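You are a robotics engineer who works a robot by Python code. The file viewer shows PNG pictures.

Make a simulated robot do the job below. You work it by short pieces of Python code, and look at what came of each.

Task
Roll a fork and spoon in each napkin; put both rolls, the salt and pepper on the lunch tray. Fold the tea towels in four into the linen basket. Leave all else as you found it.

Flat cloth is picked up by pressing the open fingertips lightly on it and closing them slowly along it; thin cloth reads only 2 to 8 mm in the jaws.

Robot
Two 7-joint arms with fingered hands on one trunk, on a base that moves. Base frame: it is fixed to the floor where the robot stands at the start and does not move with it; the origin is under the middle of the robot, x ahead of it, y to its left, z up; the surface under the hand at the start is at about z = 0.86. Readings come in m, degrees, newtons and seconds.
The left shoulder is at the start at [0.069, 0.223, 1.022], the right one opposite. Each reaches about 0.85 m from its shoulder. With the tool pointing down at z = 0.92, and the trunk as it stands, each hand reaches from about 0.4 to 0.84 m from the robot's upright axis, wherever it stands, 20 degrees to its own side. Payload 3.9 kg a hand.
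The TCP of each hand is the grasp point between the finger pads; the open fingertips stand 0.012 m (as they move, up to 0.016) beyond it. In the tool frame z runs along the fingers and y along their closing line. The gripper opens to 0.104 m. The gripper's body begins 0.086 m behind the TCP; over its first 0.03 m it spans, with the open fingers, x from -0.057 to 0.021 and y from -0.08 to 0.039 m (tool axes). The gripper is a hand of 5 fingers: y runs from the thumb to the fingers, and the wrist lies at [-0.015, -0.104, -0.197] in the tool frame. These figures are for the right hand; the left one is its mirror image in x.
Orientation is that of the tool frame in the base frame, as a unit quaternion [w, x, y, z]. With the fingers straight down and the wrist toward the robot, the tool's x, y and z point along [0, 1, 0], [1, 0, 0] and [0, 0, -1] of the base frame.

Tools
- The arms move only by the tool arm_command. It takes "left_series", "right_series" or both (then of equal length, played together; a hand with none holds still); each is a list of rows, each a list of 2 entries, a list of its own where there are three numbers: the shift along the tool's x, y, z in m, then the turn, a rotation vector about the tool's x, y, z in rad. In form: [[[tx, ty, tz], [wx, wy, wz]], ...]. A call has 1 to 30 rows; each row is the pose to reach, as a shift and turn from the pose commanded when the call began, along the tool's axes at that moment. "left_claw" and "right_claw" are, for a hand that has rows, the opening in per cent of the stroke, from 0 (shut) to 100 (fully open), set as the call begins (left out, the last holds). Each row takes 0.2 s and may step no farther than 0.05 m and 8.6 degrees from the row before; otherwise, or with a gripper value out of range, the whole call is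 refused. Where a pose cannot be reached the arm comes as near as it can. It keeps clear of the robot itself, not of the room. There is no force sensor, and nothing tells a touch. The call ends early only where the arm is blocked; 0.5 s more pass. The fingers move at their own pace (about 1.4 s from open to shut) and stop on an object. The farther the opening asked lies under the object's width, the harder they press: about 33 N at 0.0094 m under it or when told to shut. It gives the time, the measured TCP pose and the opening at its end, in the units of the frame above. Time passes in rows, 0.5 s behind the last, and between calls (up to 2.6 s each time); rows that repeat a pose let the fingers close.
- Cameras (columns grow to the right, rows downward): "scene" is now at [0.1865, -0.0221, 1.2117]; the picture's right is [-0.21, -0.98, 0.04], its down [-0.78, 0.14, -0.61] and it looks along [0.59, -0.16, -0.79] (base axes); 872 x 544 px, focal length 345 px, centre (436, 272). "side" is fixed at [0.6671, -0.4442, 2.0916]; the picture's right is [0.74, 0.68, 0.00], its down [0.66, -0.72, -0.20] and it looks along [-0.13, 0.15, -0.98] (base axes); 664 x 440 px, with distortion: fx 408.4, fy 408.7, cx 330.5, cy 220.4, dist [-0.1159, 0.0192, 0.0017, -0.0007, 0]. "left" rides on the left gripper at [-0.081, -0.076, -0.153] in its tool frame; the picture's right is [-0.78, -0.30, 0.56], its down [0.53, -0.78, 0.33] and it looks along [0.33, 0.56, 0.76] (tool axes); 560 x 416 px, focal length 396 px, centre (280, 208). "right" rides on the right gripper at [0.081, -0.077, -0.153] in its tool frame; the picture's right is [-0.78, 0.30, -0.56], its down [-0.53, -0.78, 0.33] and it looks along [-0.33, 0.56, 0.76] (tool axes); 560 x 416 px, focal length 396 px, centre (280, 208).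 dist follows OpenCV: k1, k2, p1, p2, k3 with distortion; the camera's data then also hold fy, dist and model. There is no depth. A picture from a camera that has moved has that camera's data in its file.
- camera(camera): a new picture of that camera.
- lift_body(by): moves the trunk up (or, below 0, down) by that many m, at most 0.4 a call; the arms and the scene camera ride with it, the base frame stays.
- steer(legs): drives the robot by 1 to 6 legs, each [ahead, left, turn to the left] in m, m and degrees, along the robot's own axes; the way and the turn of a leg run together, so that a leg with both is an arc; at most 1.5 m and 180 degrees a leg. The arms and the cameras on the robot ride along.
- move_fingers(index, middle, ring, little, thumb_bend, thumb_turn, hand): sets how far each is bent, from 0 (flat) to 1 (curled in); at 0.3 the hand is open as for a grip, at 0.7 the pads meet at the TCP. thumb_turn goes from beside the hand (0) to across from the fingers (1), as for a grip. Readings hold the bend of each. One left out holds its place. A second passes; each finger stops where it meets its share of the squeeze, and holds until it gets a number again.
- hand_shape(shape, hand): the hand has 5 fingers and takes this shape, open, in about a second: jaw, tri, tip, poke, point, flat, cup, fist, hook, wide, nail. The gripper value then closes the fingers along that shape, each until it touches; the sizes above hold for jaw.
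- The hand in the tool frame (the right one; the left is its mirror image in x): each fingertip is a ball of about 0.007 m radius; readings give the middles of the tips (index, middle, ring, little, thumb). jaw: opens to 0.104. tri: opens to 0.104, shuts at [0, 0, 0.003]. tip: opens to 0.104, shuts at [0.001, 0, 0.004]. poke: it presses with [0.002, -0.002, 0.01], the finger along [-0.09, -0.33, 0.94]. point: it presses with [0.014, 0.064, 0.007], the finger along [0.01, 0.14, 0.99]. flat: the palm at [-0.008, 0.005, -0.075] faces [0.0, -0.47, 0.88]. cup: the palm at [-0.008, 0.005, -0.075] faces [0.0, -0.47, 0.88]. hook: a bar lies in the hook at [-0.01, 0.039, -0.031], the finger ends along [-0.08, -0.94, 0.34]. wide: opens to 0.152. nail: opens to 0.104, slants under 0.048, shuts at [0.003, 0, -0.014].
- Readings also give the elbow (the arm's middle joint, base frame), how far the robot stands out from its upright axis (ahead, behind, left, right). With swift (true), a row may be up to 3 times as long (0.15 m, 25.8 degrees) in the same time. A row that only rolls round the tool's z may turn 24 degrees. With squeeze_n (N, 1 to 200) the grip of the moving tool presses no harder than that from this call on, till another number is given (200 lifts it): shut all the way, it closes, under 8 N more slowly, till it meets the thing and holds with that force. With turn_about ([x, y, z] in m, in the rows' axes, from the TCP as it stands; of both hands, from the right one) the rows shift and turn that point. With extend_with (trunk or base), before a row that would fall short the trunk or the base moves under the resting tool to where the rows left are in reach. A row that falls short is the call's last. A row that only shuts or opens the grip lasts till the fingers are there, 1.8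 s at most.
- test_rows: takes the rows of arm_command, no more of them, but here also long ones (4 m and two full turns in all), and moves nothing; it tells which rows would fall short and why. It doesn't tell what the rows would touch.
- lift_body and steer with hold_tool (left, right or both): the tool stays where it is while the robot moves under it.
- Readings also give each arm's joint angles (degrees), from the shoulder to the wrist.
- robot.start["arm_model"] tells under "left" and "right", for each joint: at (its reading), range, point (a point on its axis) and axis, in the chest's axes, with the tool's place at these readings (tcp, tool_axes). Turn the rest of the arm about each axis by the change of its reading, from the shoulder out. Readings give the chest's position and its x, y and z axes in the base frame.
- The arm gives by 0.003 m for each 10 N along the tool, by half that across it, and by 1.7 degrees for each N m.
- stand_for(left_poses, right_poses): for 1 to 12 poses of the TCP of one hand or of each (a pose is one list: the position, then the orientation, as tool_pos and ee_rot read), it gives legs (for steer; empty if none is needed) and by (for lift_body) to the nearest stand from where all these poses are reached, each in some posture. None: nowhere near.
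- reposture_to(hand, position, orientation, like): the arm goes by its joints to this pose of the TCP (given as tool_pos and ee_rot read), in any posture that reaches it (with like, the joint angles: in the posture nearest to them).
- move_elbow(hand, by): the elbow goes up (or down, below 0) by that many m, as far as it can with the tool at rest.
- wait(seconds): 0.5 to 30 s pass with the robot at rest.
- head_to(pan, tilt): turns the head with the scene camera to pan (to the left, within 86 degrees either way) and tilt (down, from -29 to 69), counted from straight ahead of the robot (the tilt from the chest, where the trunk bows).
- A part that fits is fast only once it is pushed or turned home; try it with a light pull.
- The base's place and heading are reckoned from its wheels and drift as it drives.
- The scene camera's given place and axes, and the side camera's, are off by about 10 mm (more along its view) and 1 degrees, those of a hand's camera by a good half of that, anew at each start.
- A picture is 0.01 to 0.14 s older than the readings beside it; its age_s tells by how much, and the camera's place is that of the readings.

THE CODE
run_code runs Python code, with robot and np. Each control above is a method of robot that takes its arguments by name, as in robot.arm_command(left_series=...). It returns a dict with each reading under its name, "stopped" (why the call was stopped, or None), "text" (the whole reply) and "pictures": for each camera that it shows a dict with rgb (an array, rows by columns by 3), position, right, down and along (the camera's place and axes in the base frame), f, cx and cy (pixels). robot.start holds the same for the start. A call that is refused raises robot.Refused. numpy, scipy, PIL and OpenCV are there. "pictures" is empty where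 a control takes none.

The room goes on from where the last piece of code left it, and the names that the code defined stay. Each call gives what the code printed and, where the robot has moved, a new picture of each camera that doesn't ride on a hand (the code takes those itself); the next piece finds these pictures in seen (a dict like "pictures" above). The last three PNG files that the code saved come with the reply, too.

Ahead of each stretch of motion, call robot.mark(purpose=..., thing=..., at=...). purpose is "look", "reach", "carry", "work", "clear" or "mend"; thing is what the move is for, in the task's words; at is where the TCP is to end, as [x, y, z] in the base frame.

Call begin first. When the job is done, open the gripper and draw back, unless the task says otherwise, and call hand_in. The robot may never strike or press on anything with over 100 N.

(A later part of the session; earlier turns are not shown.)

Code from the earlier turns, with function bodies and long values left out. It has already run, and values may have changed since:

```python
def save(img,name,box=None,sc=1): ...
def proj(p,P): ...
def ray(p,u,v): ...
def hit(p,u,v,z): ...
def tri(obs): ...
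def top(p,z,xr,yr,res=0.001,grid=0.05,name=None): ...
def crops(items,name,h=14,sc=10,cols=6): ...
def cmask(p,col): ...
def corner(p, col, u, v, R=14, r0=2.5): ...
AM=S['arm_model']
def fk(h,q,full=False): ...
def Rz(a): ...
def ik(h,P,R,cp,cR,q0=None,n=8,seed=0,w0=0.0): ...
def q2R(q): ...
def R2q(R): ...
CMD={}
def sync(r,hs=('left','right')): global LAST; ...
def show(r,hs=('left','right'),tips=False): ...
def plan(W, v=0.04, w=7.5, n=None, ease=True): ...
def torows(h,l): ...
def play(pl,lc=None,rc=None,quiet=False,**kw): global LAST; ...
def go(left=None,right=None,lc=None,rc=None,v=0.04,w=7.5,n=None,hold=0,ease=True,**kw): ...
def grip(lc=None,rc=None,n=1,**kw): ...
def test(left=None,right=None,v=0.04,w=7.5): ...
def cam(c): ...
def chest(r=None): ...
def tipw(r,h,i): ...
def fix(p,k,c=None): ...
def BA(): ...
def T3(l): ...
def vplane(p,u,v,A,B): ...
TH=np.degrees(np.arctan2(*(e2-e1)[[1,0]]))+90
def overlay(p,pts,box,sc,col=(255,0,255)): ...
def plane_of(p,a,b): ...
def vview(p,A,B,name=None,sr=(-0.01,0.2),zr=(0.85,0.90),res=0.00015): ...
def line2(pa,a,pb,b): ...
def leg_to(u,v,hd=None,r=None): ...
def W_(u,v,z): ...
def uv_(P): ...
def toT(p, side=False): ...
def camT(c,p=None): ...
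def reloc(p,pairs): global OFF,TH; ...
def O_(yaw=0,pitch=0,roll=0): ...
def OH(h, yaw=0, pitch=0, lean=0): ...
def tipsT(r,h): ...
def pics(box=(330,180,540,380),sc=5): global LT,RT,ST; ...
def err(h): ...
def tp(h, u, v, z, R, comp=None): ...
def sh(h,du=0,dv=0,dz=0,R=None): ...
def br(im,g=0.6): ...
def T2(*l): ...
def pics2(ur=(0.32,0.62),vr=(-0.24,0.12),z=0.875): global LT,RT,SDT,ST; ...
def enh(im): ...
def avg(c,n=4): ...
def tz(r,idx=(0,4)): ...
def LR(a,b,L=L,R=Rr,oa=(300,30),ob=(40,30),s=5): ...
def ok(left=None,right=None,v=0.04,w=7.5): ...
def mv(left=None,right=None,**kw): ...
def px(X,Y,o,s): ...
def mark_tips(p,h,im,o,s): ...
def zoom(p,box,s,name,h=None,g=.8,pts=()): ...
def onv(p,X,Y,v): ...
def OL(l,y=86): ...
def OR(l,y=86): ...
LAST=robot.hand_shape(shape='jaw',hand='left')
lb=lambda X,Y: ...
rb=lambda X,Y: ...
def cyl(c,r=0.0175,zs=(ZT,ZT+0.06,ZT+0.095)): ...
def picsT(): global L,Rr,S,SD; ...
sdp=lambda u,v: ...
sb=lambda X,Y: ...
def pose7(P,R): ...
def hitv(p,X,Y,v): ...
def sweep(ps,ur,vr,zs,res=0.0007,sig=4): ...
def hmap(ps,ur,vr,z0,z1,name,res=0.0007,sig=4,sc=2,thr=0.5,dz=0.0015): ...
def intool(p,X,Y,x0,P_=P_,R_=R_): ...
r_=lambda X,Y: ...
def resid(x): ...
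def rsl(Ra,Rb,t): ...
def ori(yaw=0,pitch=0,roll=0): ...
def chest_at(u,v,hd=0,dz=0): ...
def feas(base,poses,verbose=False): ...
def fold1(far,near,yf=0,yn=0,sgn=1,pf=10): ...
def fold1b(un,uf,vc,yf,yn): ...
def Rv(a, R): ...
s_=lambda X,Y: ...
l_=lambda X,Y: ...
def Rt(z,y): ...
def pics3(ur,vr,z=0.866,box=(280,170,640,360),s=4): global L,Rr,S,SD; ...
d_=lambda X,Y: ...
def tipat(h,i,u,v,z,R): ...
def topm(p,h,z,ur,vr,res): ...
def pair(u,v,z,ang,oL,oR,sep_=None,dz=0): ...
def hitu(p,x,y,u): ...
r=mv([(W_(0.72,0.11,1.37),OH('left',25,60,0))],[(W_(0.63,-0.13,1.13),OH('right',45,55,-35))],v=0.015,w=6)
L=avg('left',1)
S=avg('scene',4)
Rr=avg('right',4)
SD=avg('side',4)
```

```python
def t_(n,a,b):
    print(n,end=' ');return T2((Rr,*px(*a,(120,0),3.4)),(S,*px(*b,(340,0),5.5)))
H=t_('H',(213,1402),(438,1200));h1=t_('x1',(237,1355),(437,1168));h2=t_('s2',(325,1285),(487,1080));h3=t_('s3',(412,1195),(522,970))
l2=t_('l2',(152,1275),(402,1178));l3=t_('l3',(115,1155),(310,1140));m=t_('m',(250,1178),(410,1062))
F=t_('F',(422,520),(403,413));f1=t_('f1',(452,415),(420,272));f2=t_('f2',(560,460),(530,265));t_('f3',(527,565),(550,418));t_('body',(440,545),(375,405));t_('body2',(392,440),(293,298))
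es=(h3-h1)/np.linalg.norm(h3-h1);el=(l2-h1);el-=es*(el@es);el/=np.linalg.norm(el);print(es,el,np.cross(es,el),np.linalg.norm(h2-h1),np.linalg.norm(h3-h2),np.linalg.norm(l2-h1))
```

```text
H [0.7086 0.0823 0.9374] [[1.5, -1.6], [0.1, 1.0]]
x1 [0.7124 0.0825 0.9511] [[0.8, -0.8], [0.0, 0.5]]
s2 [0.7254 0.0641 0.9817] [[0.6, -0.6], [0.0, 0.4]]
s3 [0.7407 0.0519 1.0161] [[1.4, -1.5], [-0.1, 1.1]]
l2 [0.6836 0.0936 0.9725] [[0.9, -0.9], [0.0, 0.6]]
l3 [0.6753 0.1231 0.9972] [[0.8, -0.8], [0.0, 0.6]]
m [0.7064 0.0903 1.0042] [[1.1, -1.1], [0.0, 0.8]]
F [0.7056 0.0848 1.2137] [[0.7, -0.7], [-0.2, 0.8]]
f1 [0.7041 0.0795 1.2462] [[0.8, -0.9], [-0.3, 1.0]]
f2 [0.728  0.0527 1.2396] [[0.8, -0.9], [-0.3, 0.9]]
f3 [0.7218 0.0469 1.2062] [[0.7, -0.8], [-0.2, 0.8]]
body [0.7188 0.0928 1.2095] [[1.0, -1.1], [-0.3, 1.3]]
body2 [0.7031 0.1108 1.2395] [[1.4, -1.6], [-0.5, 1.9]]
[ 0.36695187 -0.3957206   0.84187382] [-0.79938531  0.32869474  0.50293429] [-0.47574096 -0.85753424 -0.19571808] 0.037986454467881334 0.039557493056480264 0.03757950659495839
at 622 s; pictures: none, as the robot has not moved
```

```python
cp,cR=chest();P0=uv_(CMD['left'][0]);RL0=CMD['left'][1]
for d in(60,75,90):
  for Pn in((0.52,0.06,1.53),(0.58,0.10,1.53),(0.58,0.02,1.53)):
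    Pn=np.array(Pn);Rl=Rz(-d)@RL0
    a=ik('left',W_(*Pn),Rl,cp,cR,q0=LAST['left_joint angles'],n=1)
    Hn=Pn+Rz(-d)@(H-P0);e1=Rz(-d)@es;e2=Rz(-d)@el
    Rr_=Rt(e2,np.cross(e2,e1));G=Hn+0.02*e1+0.018*e2
    b=ik('right',W_(*G),Rr_,cp,cR,q0=LAST['right_joint angles'],n=1);c=ik('right',W_(*(G-0.07*e2)),Rr_,cp,cR,q0=b[2],n=1)
    print(d,Pn,'L',round(a[0],1),round(a[1]),a[2].round(),uv_(a[3]).round(2),'| R',G.round(2),round(b[0],1),round(b[1]),b[2].round(),uv_(b[3]).round(2),round(c[0],1),round(c[1]),'wrist',uv_(W_(*(G-0.07*e2))+Rr_@np.array([-0.015,-0.104,-0.197])).round(2))
print(AM['right']['range'],AM['left']['range'])
```

```text
60 [0.52 0.06 1.53] L 0.0 45 [125.  40. -88.  85.   2.  37. 125.] [0.33 0.48 1.4 ] | R [0.49 0.06 1.12] 0.0 22 [  1.  14. -23. 111. 142. -29. -17.] [ 0.14 -0.24  0.93] 0.0 31 wrist [ 0.42 -0.16  0.96]
60 [0.58 0.1  1.53] L 0.0 49 [120.  37. -84.  68.  -2.  50. 123.] [0.36 0.46 1.38] | R [0.55 0.1  1.12] 0.0 11 [ 14.  12. -31.  98. 153. -26. -27.] [ 0.21 -0.22  0.94] 0.0 28 wrist [ 0.48 -0.12  0.96]
60 [0.58 0.02 1.53] L 0.0 49 [121.  28. -87.  68.   0.  42. 122.] [0.37 0.42 1.4 ] | R [0.55 0.02 1.12] 0.0 12 [ 11.  19. -23. 101. 152. -33. -19.] [ 0.19 -0.26  0.94] 0.0 27 wrist [ 0.48 -0.2   0.96]
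75 [0.52 0.06 1.53] L 0.0 50 [120.  32. -85.  70.   8.  58. 119.] [0.37 0.44 1.39] | R [0.49 0.07 1.12] 0.0 27 [ -7.   4. -22. 115. 137. -21. -28.] [ 0.1  -0.18  0.92] 0.0 24 wrist [ 0.36 -0.13  0.96]
75 [0.58 0.1  1.53] L 0.0 42 [115.  25. -78.  48.  -0.  73. 121.] [0.39 0.41 1.38] | R [0.55 0.11 1.12] 0.0 21 [  4.  -2. -23. 103. 136. -21. -29.] [ 0.16 -0.14  0.92] 0.0 20 wrist [ 0.42 -0.09  0.96]
75 [0.58 0.02 1.53] L 0.0 41 [115.  18. -79.  47.   0.  66. 120.] [0.4  0.36 1.39] | R [0.55 0.03 1.12] 0.0 25 [  2.   7. -16. 107. 139. -24. -22.] [ 0.15 -0.2   0.92] 0.0 26 wrist [ 0.42 -0.17  0.96]
90 [0.52 0.06 1.53] L 0.0 36 [116.  21. -80.  50.  10.  79. 119.] [0.4  0.38 1.39] | R [0.49 0.08 1.12] 0.0 13 [-14. -10. -20. 116. 137. -19. -47.] [ 0.05 -0.1   0.93] 0.0 15 wrist [ 0.32 -0.08  0.96]
90 [0.58 0.1  1.53] L 0.6 5 [117.   5. -89.   7.  17. 105. 121.] [0.41 0.29 1.4 ] | R [0.55 0.12 1.12] 0.0 8 [ -3. -15. -20. 104. 139. -18. -52.] [ 0.12 -0.07  0.93] 0.0 12 wrist [ 0.38 -0.04  0.96]
90 [0.58 0.02 1.53] L 0.8 5 [117.  -2. -89.   7.  17.  98. 118.] [0.41 0.25 1.4 ] | R [0.55 0.04 1.12] 0.0 18 [ -4.  -5. -14. 110. 136. -18. -38.] [ 0.11 -0.13  0.92] 0.0 17 wrist [ 0.38 -0.12  0.96]
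[[-66.0, 170.0], [-23.0, 147.0], [-147.0, 147.0], [2.0, 144.0], [-164.0, 164.0], [-115.0, 115.0], [-172.0, 172.0]] [[-66.0, 170.0], [-23.0, 147.0], [-147.0, 147.0], [2.0, 144.0], [-164.0, 164.0], [-115.0, 115.0], [-172.0, 172.0]]
at 622 s; pictures: none, as the robot has not moved
```

```python
d=75;Pn=np.array([0.585,0.08,1.565]);Rl=Rz(-d)@RL0
Hn=Pn+Rz(-d)@(H-P0);e1=Rz(-d)@es;e2=Rz(-d)@el;print(Hn,e1,e2)
zt=e2*np.cos(.12)-e1*np.sin(.12);Rg=Rt(zt,np.cross(e2,e1));G=Hn+0.02*e1+0.018*e2
robot.mark(purpose='reach',thing='corner of the blue tea towel',at=W_(*G).tolist())
r=mv([(W_(0.66,0.11,1.50),Rz(-d*0.45)@RL0),(W_(*Pn),Rl)],[(W_(0.58,-0.10,1.115),rsl(CMD['right'][1],Rg,0.55)),(W_(*(G-0.10*zt)),Rg)],rc=40,v=0.02,w=5)
S=avg('scene',1);Rr=avg('right',1);SD=avg('side',1)
zoom(S,(340,0,540,260),4.5,'c.png',g=.55);zoom(Rr,(0,0,460,416),2.6,'b.png','right',g=.55,pts=[Hn]);
```

```text
[0.55528651 0.08379576 1.13242648] [-0.28726261 -0.45686831  0.84187382] [0.1105986  0.85721937 0.50293429]
t 627.0 stopped None
  left pos [0.5687, -0.1524, 1.5655] err mm [1.  1.2 0.5] rot err 0.2 w 0.0 bend [0.71, 0.71, 0.72, 0.72, 0.7, 1.0] q [129.7, 16.4, -116.8, 34.7, 37.4, 81.6, 112.7] elb [0.483, 0.1884, 1.446]
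  right pos [0.4913, -0.2069, 1.1176] err mm [-0.6  1.7 -0.9] rot err 0.2 w 0.0417 bend [0.54, 0.54, 0.54, 0.54, 0.55, 1.0] q [0.2, 17.2, -16.0, 113.3, 136.7, -18.7, -17.2] elb [0.0237, -0.2825, 0.9337]
at 627 s; pictures: scene, side, c.png, b.png
```

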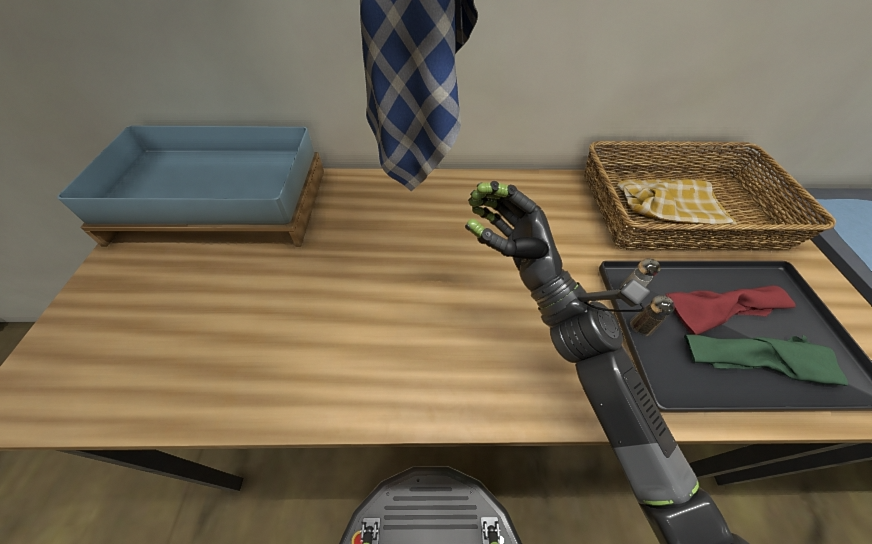

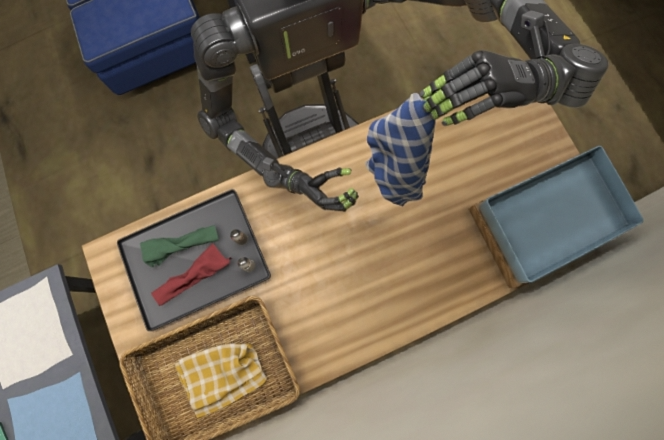

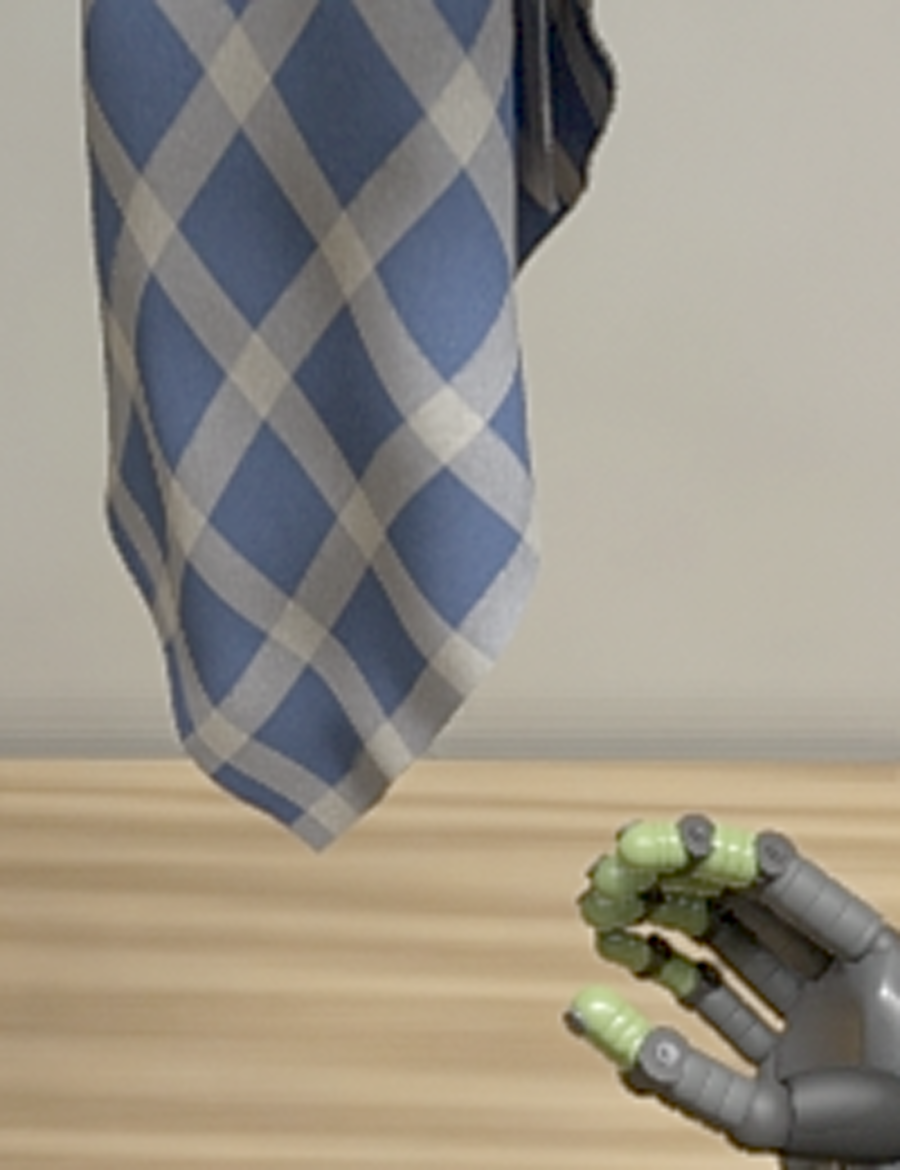

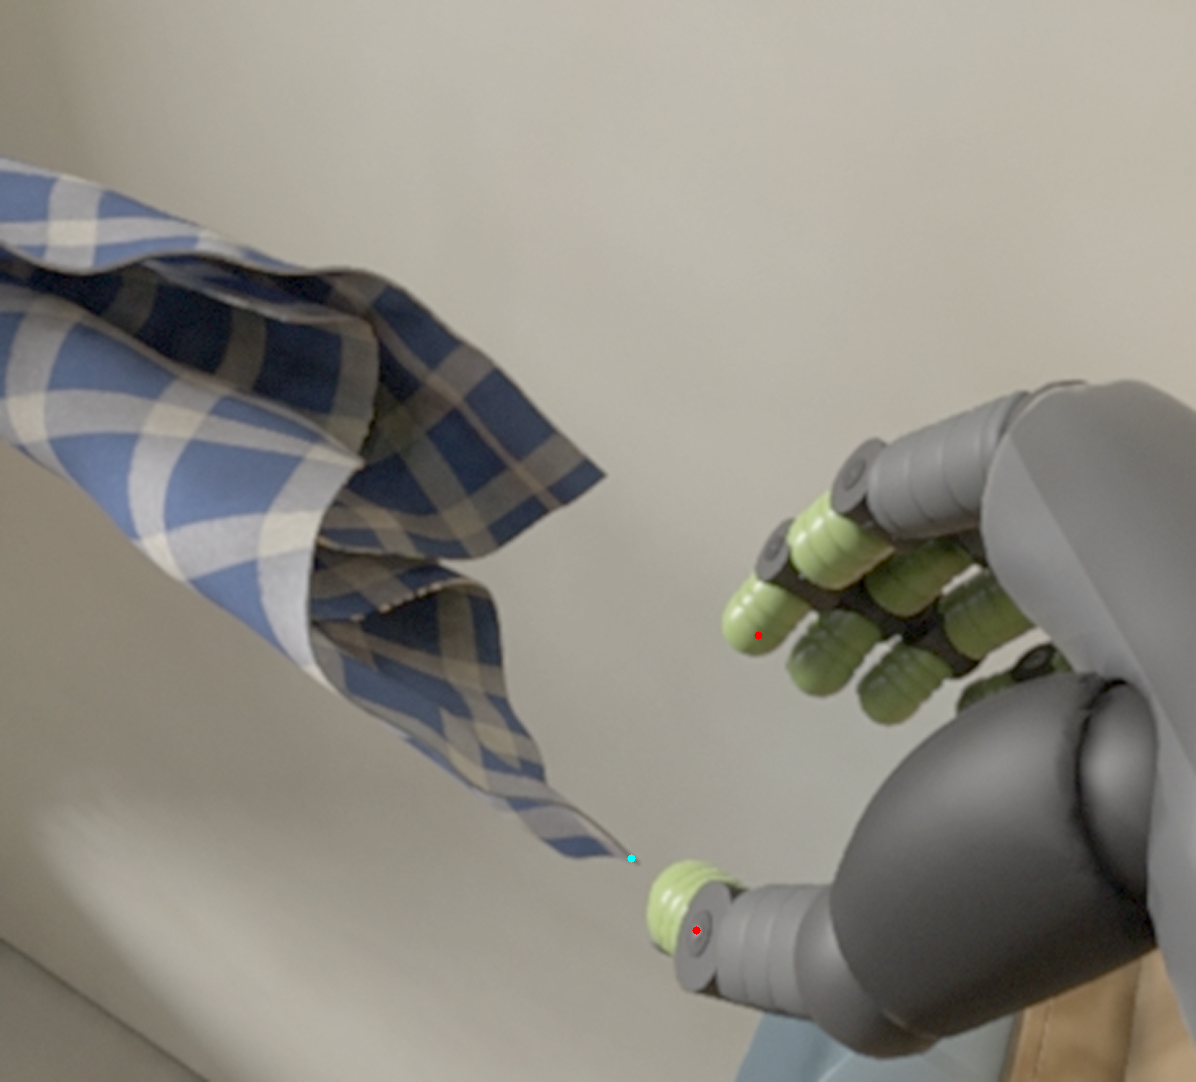

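```python
S=avg('scene',3);Rr=avg('right',3)
zoom(S,(360,110,480,210),9,'c.png',g=.55);zoom(Rr,(90,220,290,360),6,'b.png','right',g=.55,pts=[Hn]);
```

```text
at 631 s; pictures: c.png, b.png
```

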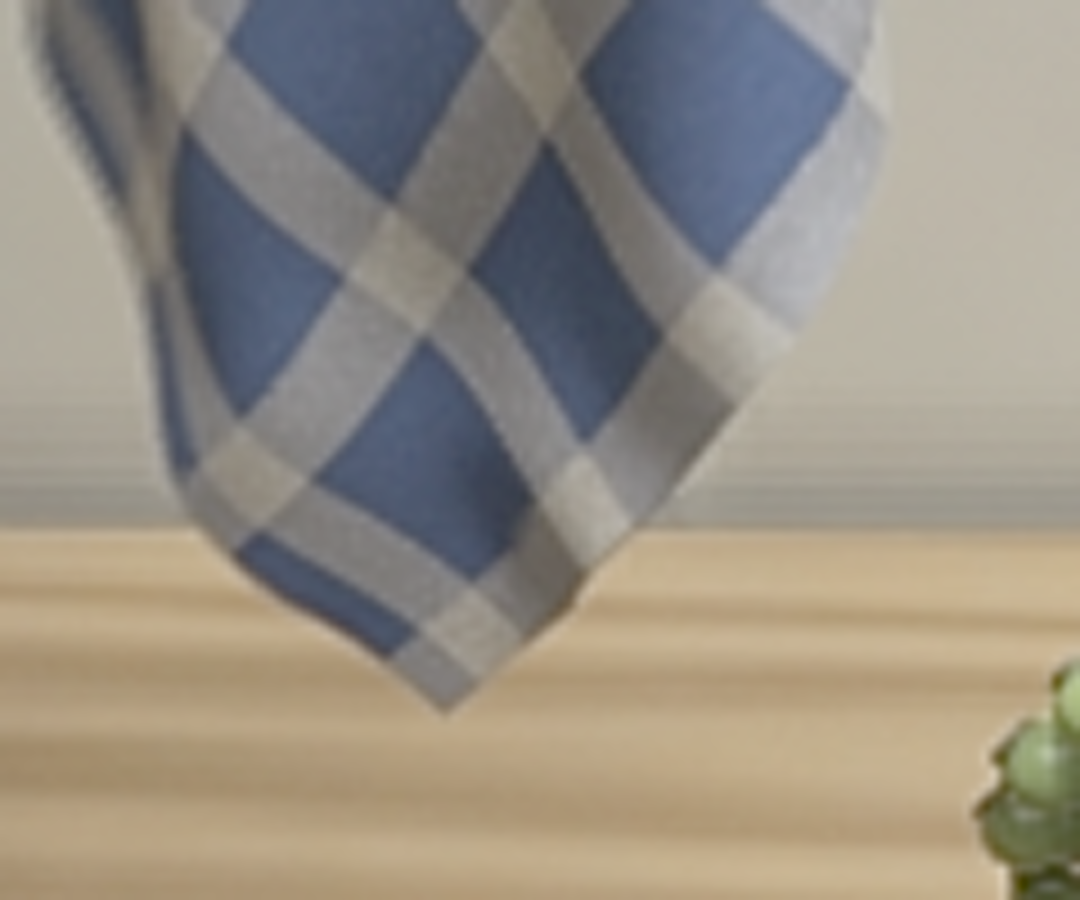

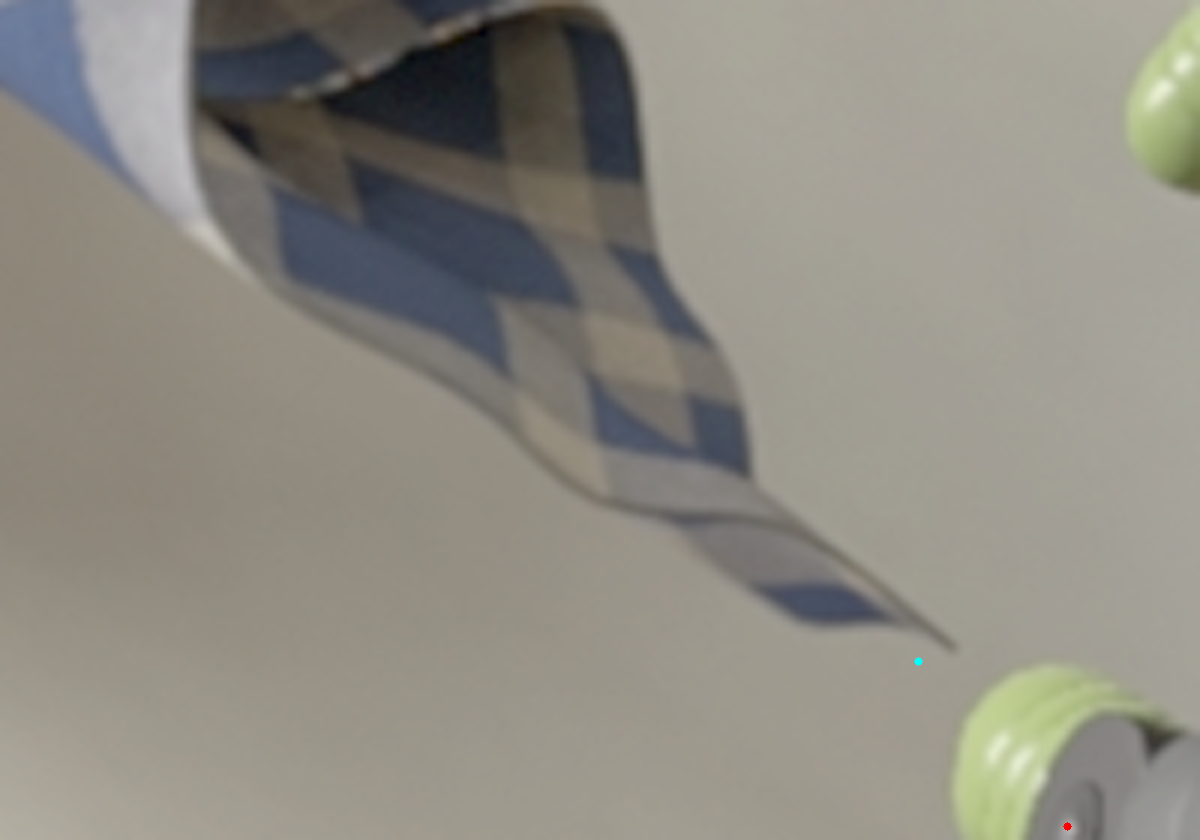

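```python
H2=T2((Rr,*px(957,652,(90,220),6)),(S,*px(447,715,(360,110),9)));s2=T2((Rr,*px(560,475,(90,220),6)),(S,*px(612,548,(360,110),9)))
print((s2-H2)/np.linalg.norm(s2-H2),e1)
ny=np.cross(e2,e1);G=H2+0.019*e1+0.018*e2
r=mv(None,[(W_(*(G-0.045*zt)),Rg),(W_(*G),Rg)],v=[0.018,0.012],quiet=True)
print((Rz(-TH)@err('right')).round(4))
S=avg('scene',1);Rr=avg('right',1)
zoom(S,(360,110,500,240),8,'c.png',g=.55);zoom(Rr,(120,170,400,416),4,'b.png','right',g=.55);
```

```text
[0.5625 0.0894 1.1299] [[-0.2, -0.9], [-0.2, 0.4]]
[0.5417 0.0648 1.1738] [[-0.5, -2.0], [-0.5, 0.9]]
[-0.38153277 -0.45133012  0.80668077] [-0.28726261 -0.45686831  0.84187382]
[-0.0014 -0.0008  0.0002]
at 633 s; pictures: scene, side, c.png, b.png
```

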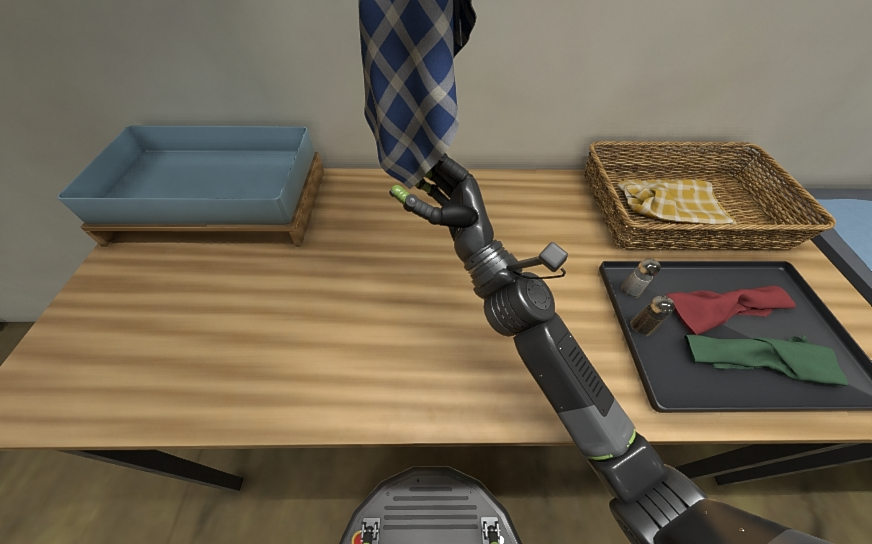

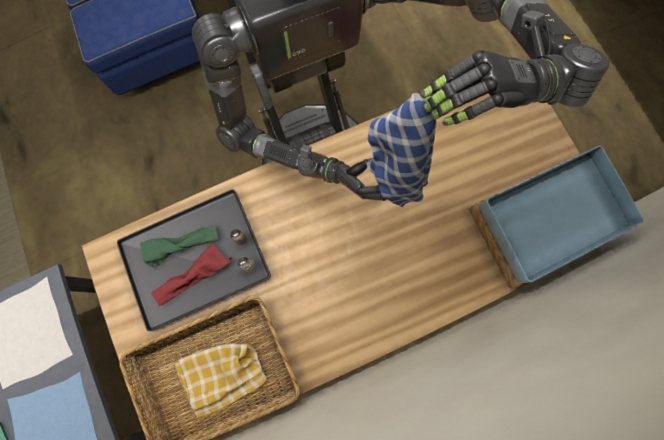

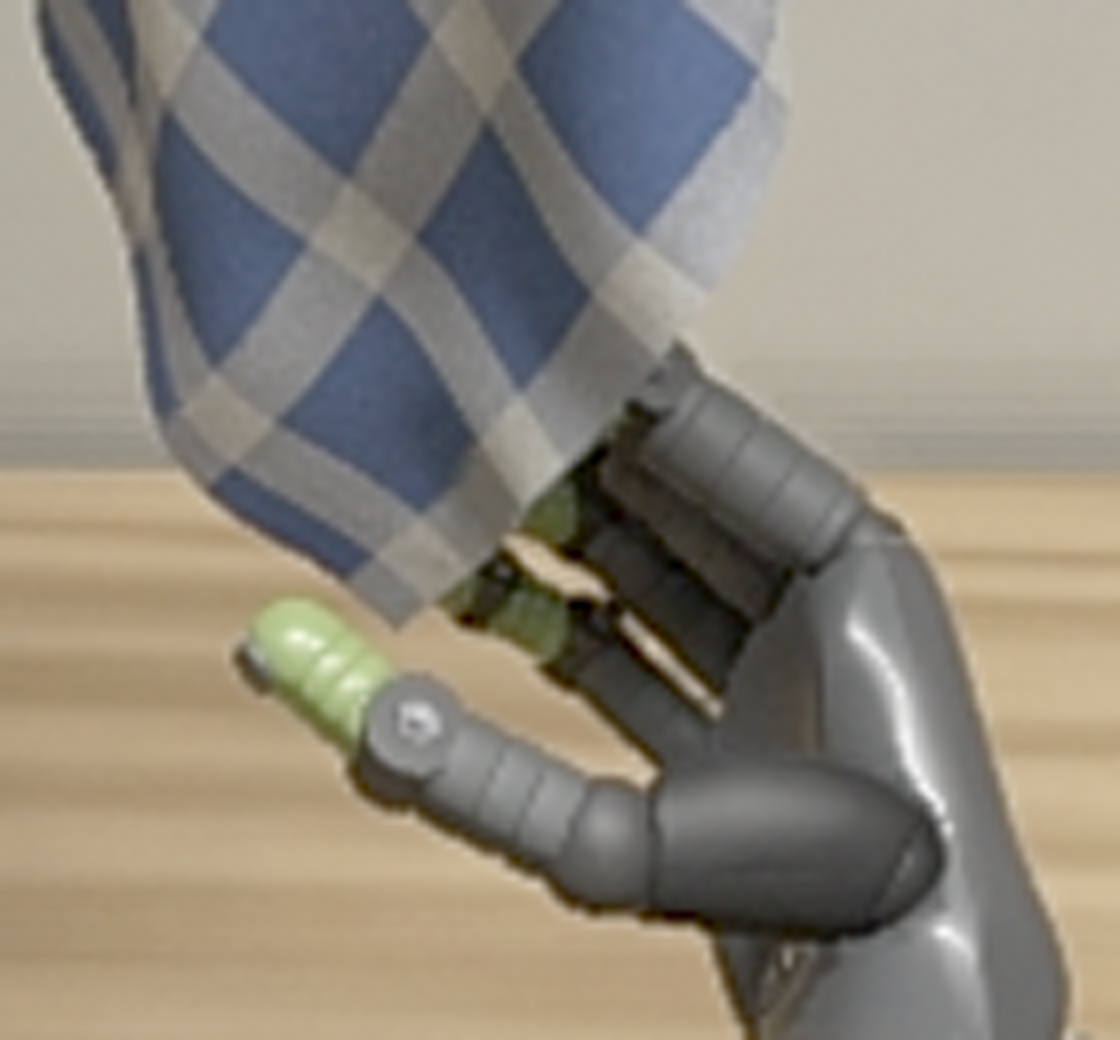

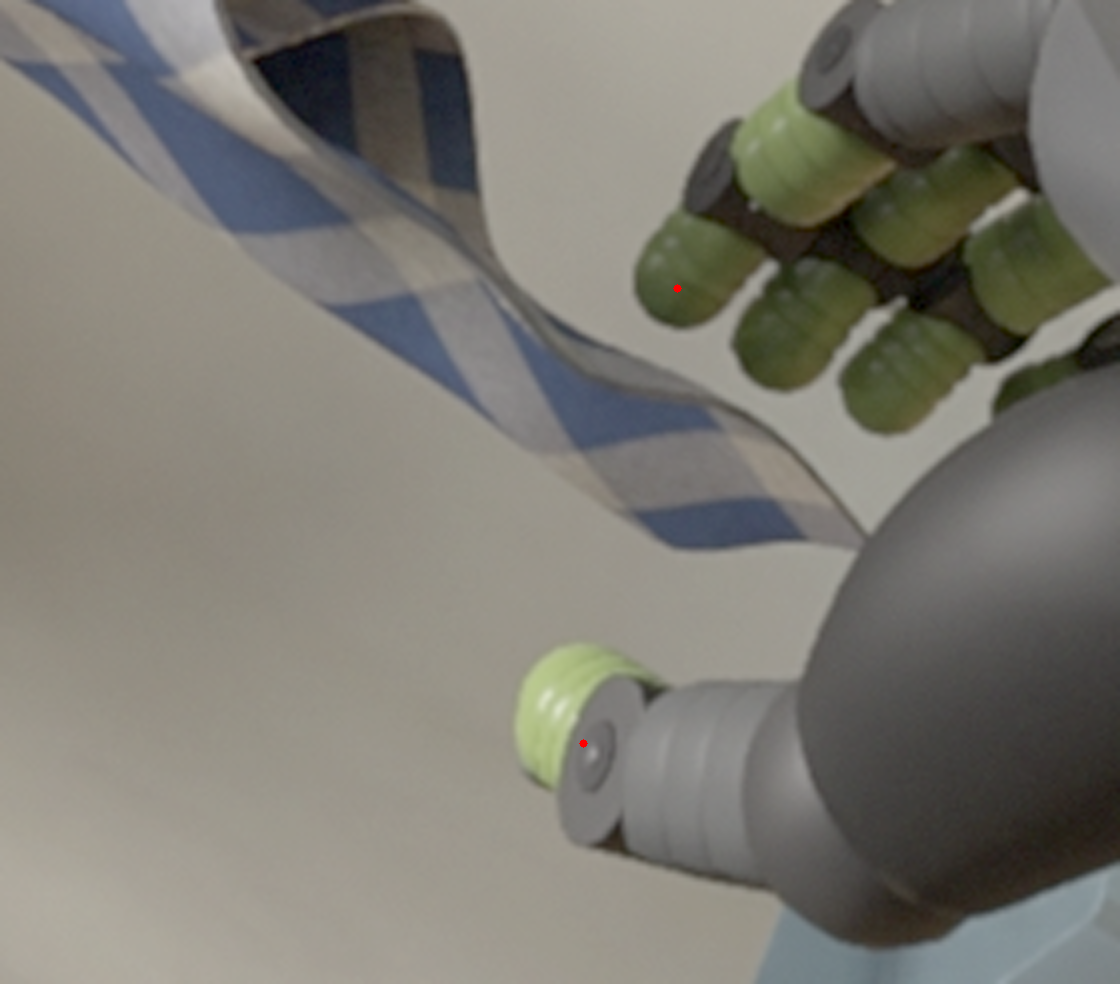

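```python
r=grip(None,0,n=1,squeeze_n=20)
S=avg('scene',1);Rr=avg('right',1)
zoom(S,(360,110,500,240),8,'c.png',g=.55);zoom(Rr,(120,170,400,416),4,'b.png',g=.55);print(LAST['right_fingertips'])
```

```text
t 635.4 stopped None
  right pos [0.5488, -0.1289, 1.1549] err mm [-1.4 -0.4 -0. ] rot err 0.1 w 0.0 bend [0.67, 0.71, 0.71, 0.72, 0.32, 1.0] q [12.1, 11.1, -30.7, 110.6, 129.2, -4.0, -15.0] elb [0.0977, -0.2744, 0.9341]
[[0.0071, 0.0065, 0.0053], [-0.0117, 0.0023, 0.005], [-0.0274, 0.0034, -0.0003], [-0.0427, 0.002, -0.0122], [-0.0003, -0.0072, 0.0057]]
at 636 s; pictures: scene, side, c.png, b.png
```

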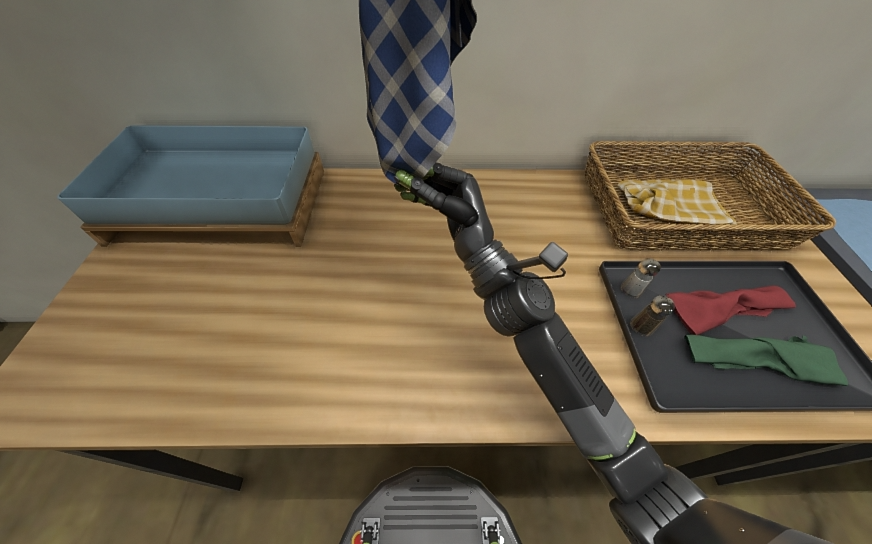

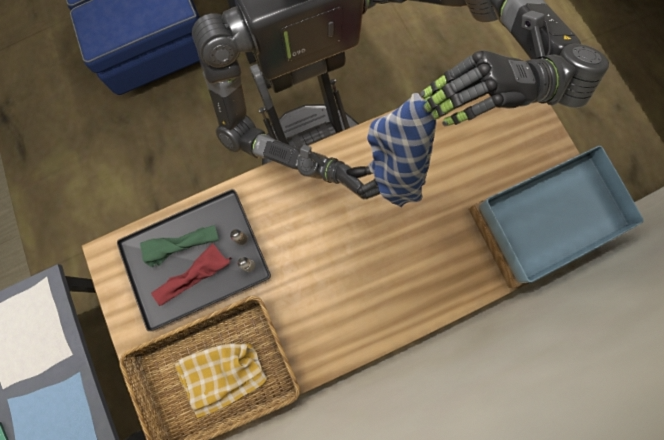

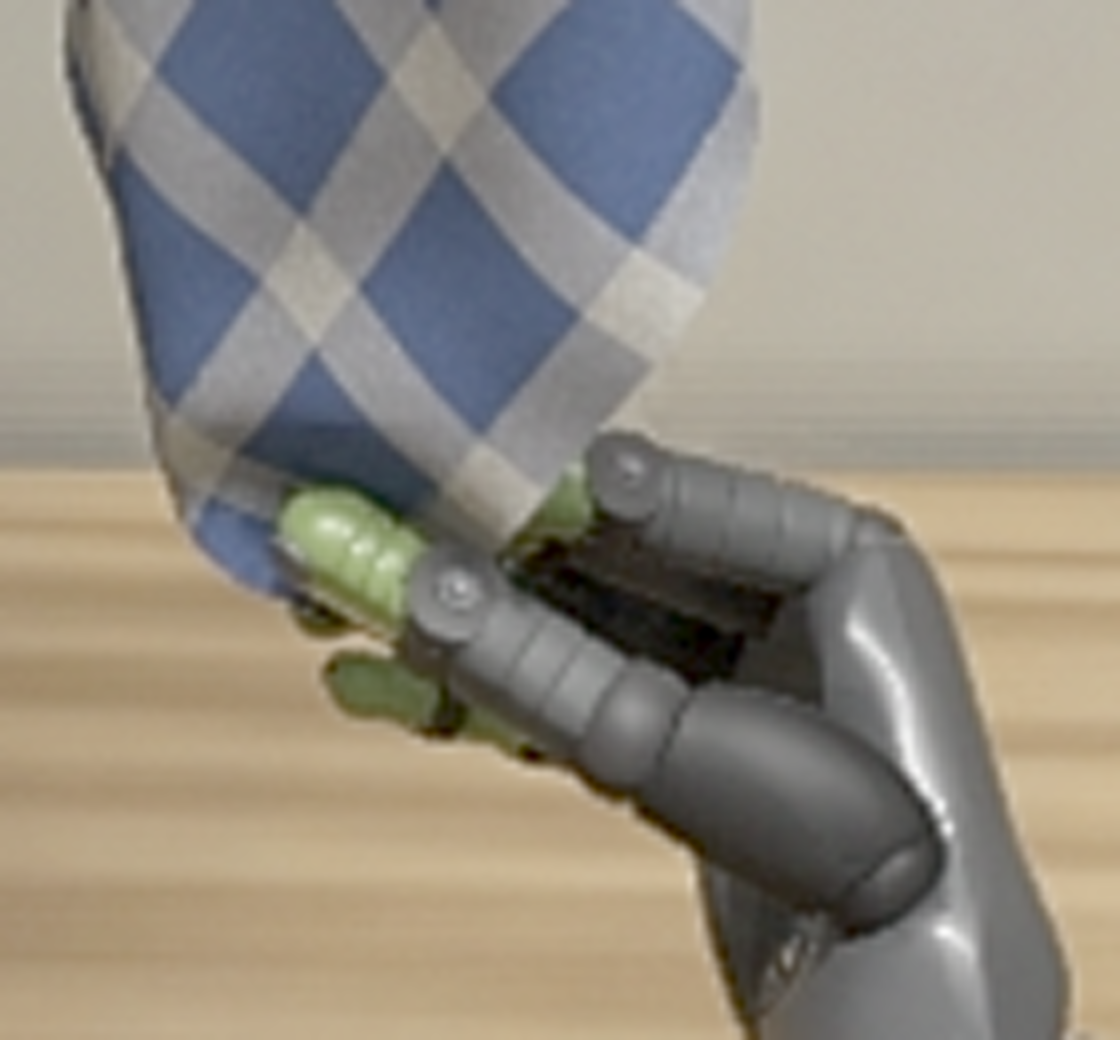

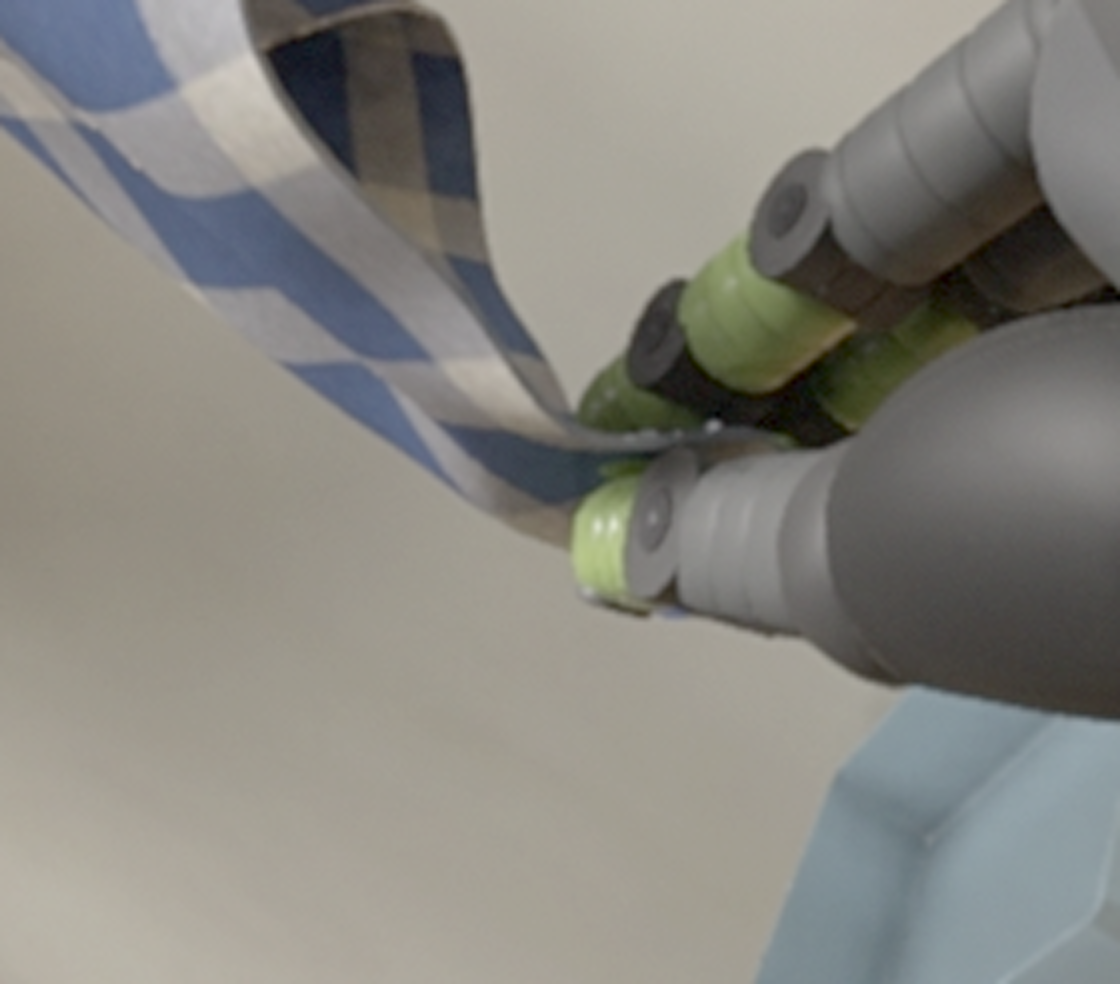

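```python
Rr0=CMD['right'][1];Rl0=CMD['left'][1];Rr1=OH('right',28,62,15);Rl1=OH('left',55,42,-10)
WR=[(W_(0.595,-0.03,1.22),rsl(Rr0,Rr1,0.35)),(W_(0.64,-0.085,1.36),rsl(Rr0,Rr1,0.7)),(W_(0.66,-0.06,1.45),rsl(Rr0,Rr1,0.92)),(W_(0.665,-0.035,1.47),Rr1)]
WL=[(W_(0.605,0.16,1.53),rsl(Rl0,Rl1,0.25)),(W_(0.62,0.245,1.38),rsl(Rl0,Rl1,0.55)),(W_(0.63,0.22,1.22),rsl(Rl0,Rl1,0.85)),(W_(0.635,0.14,1.135),Rl1)]
print([round(float(np.linalg.norm(a[0]-b[0])),3) for a,b in zip(WL,WR)])
robot.mark(purpose='work',thing='blue tea towel, change to its corner',at=WR[-1][0].tolist())
r=mv(WL,WR,v=0.028,w=6.5)
S=avg('scene',1);Rr=avg('right',1);L=avg('left',1);SD=avg('side',1)
save(br(S['rgb'],.6),'c.png',box=(280,0,620,300),sc=3.5);save(br(np.hstack([L['rgb'],Rr['rgb']]),.6),'b.png',sc=1.6);zoom(SD,(280,120,520,310),5,'a.png',g=.6);
```

```text
[0.364, 0.331, 0.364, 0.379]
t 642.9 stopped None
  left pos [0.6368, -0.1173, 1.1335] err mm [-0.5  0.9 -1.5] rot err 0.2 w 0.0 bend [0.71, 0.71, 0.72, 0.72, 0.7, 1.0] q [103.3, 51.1, -115.3, 98.4, 20.9, 19.0, 78.5] elb [0.5142, 0.3572, 1.289]
  right pos [0.5941, -0.2904, 1.4687] err mm [-1.6  0.4 -1.3] rot err 0.2 w 0.0 bend [0.67, 0.71, 0.72, 0.72, 0.7, 1.0] q [80.2, 19.9, -28.5, 108.2, 20.5, -72.7, 25.0] elb [0.2875, -0.409, 1.21]
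at 643 s; pictures: scene, side, c.png, b.png, a.png
```

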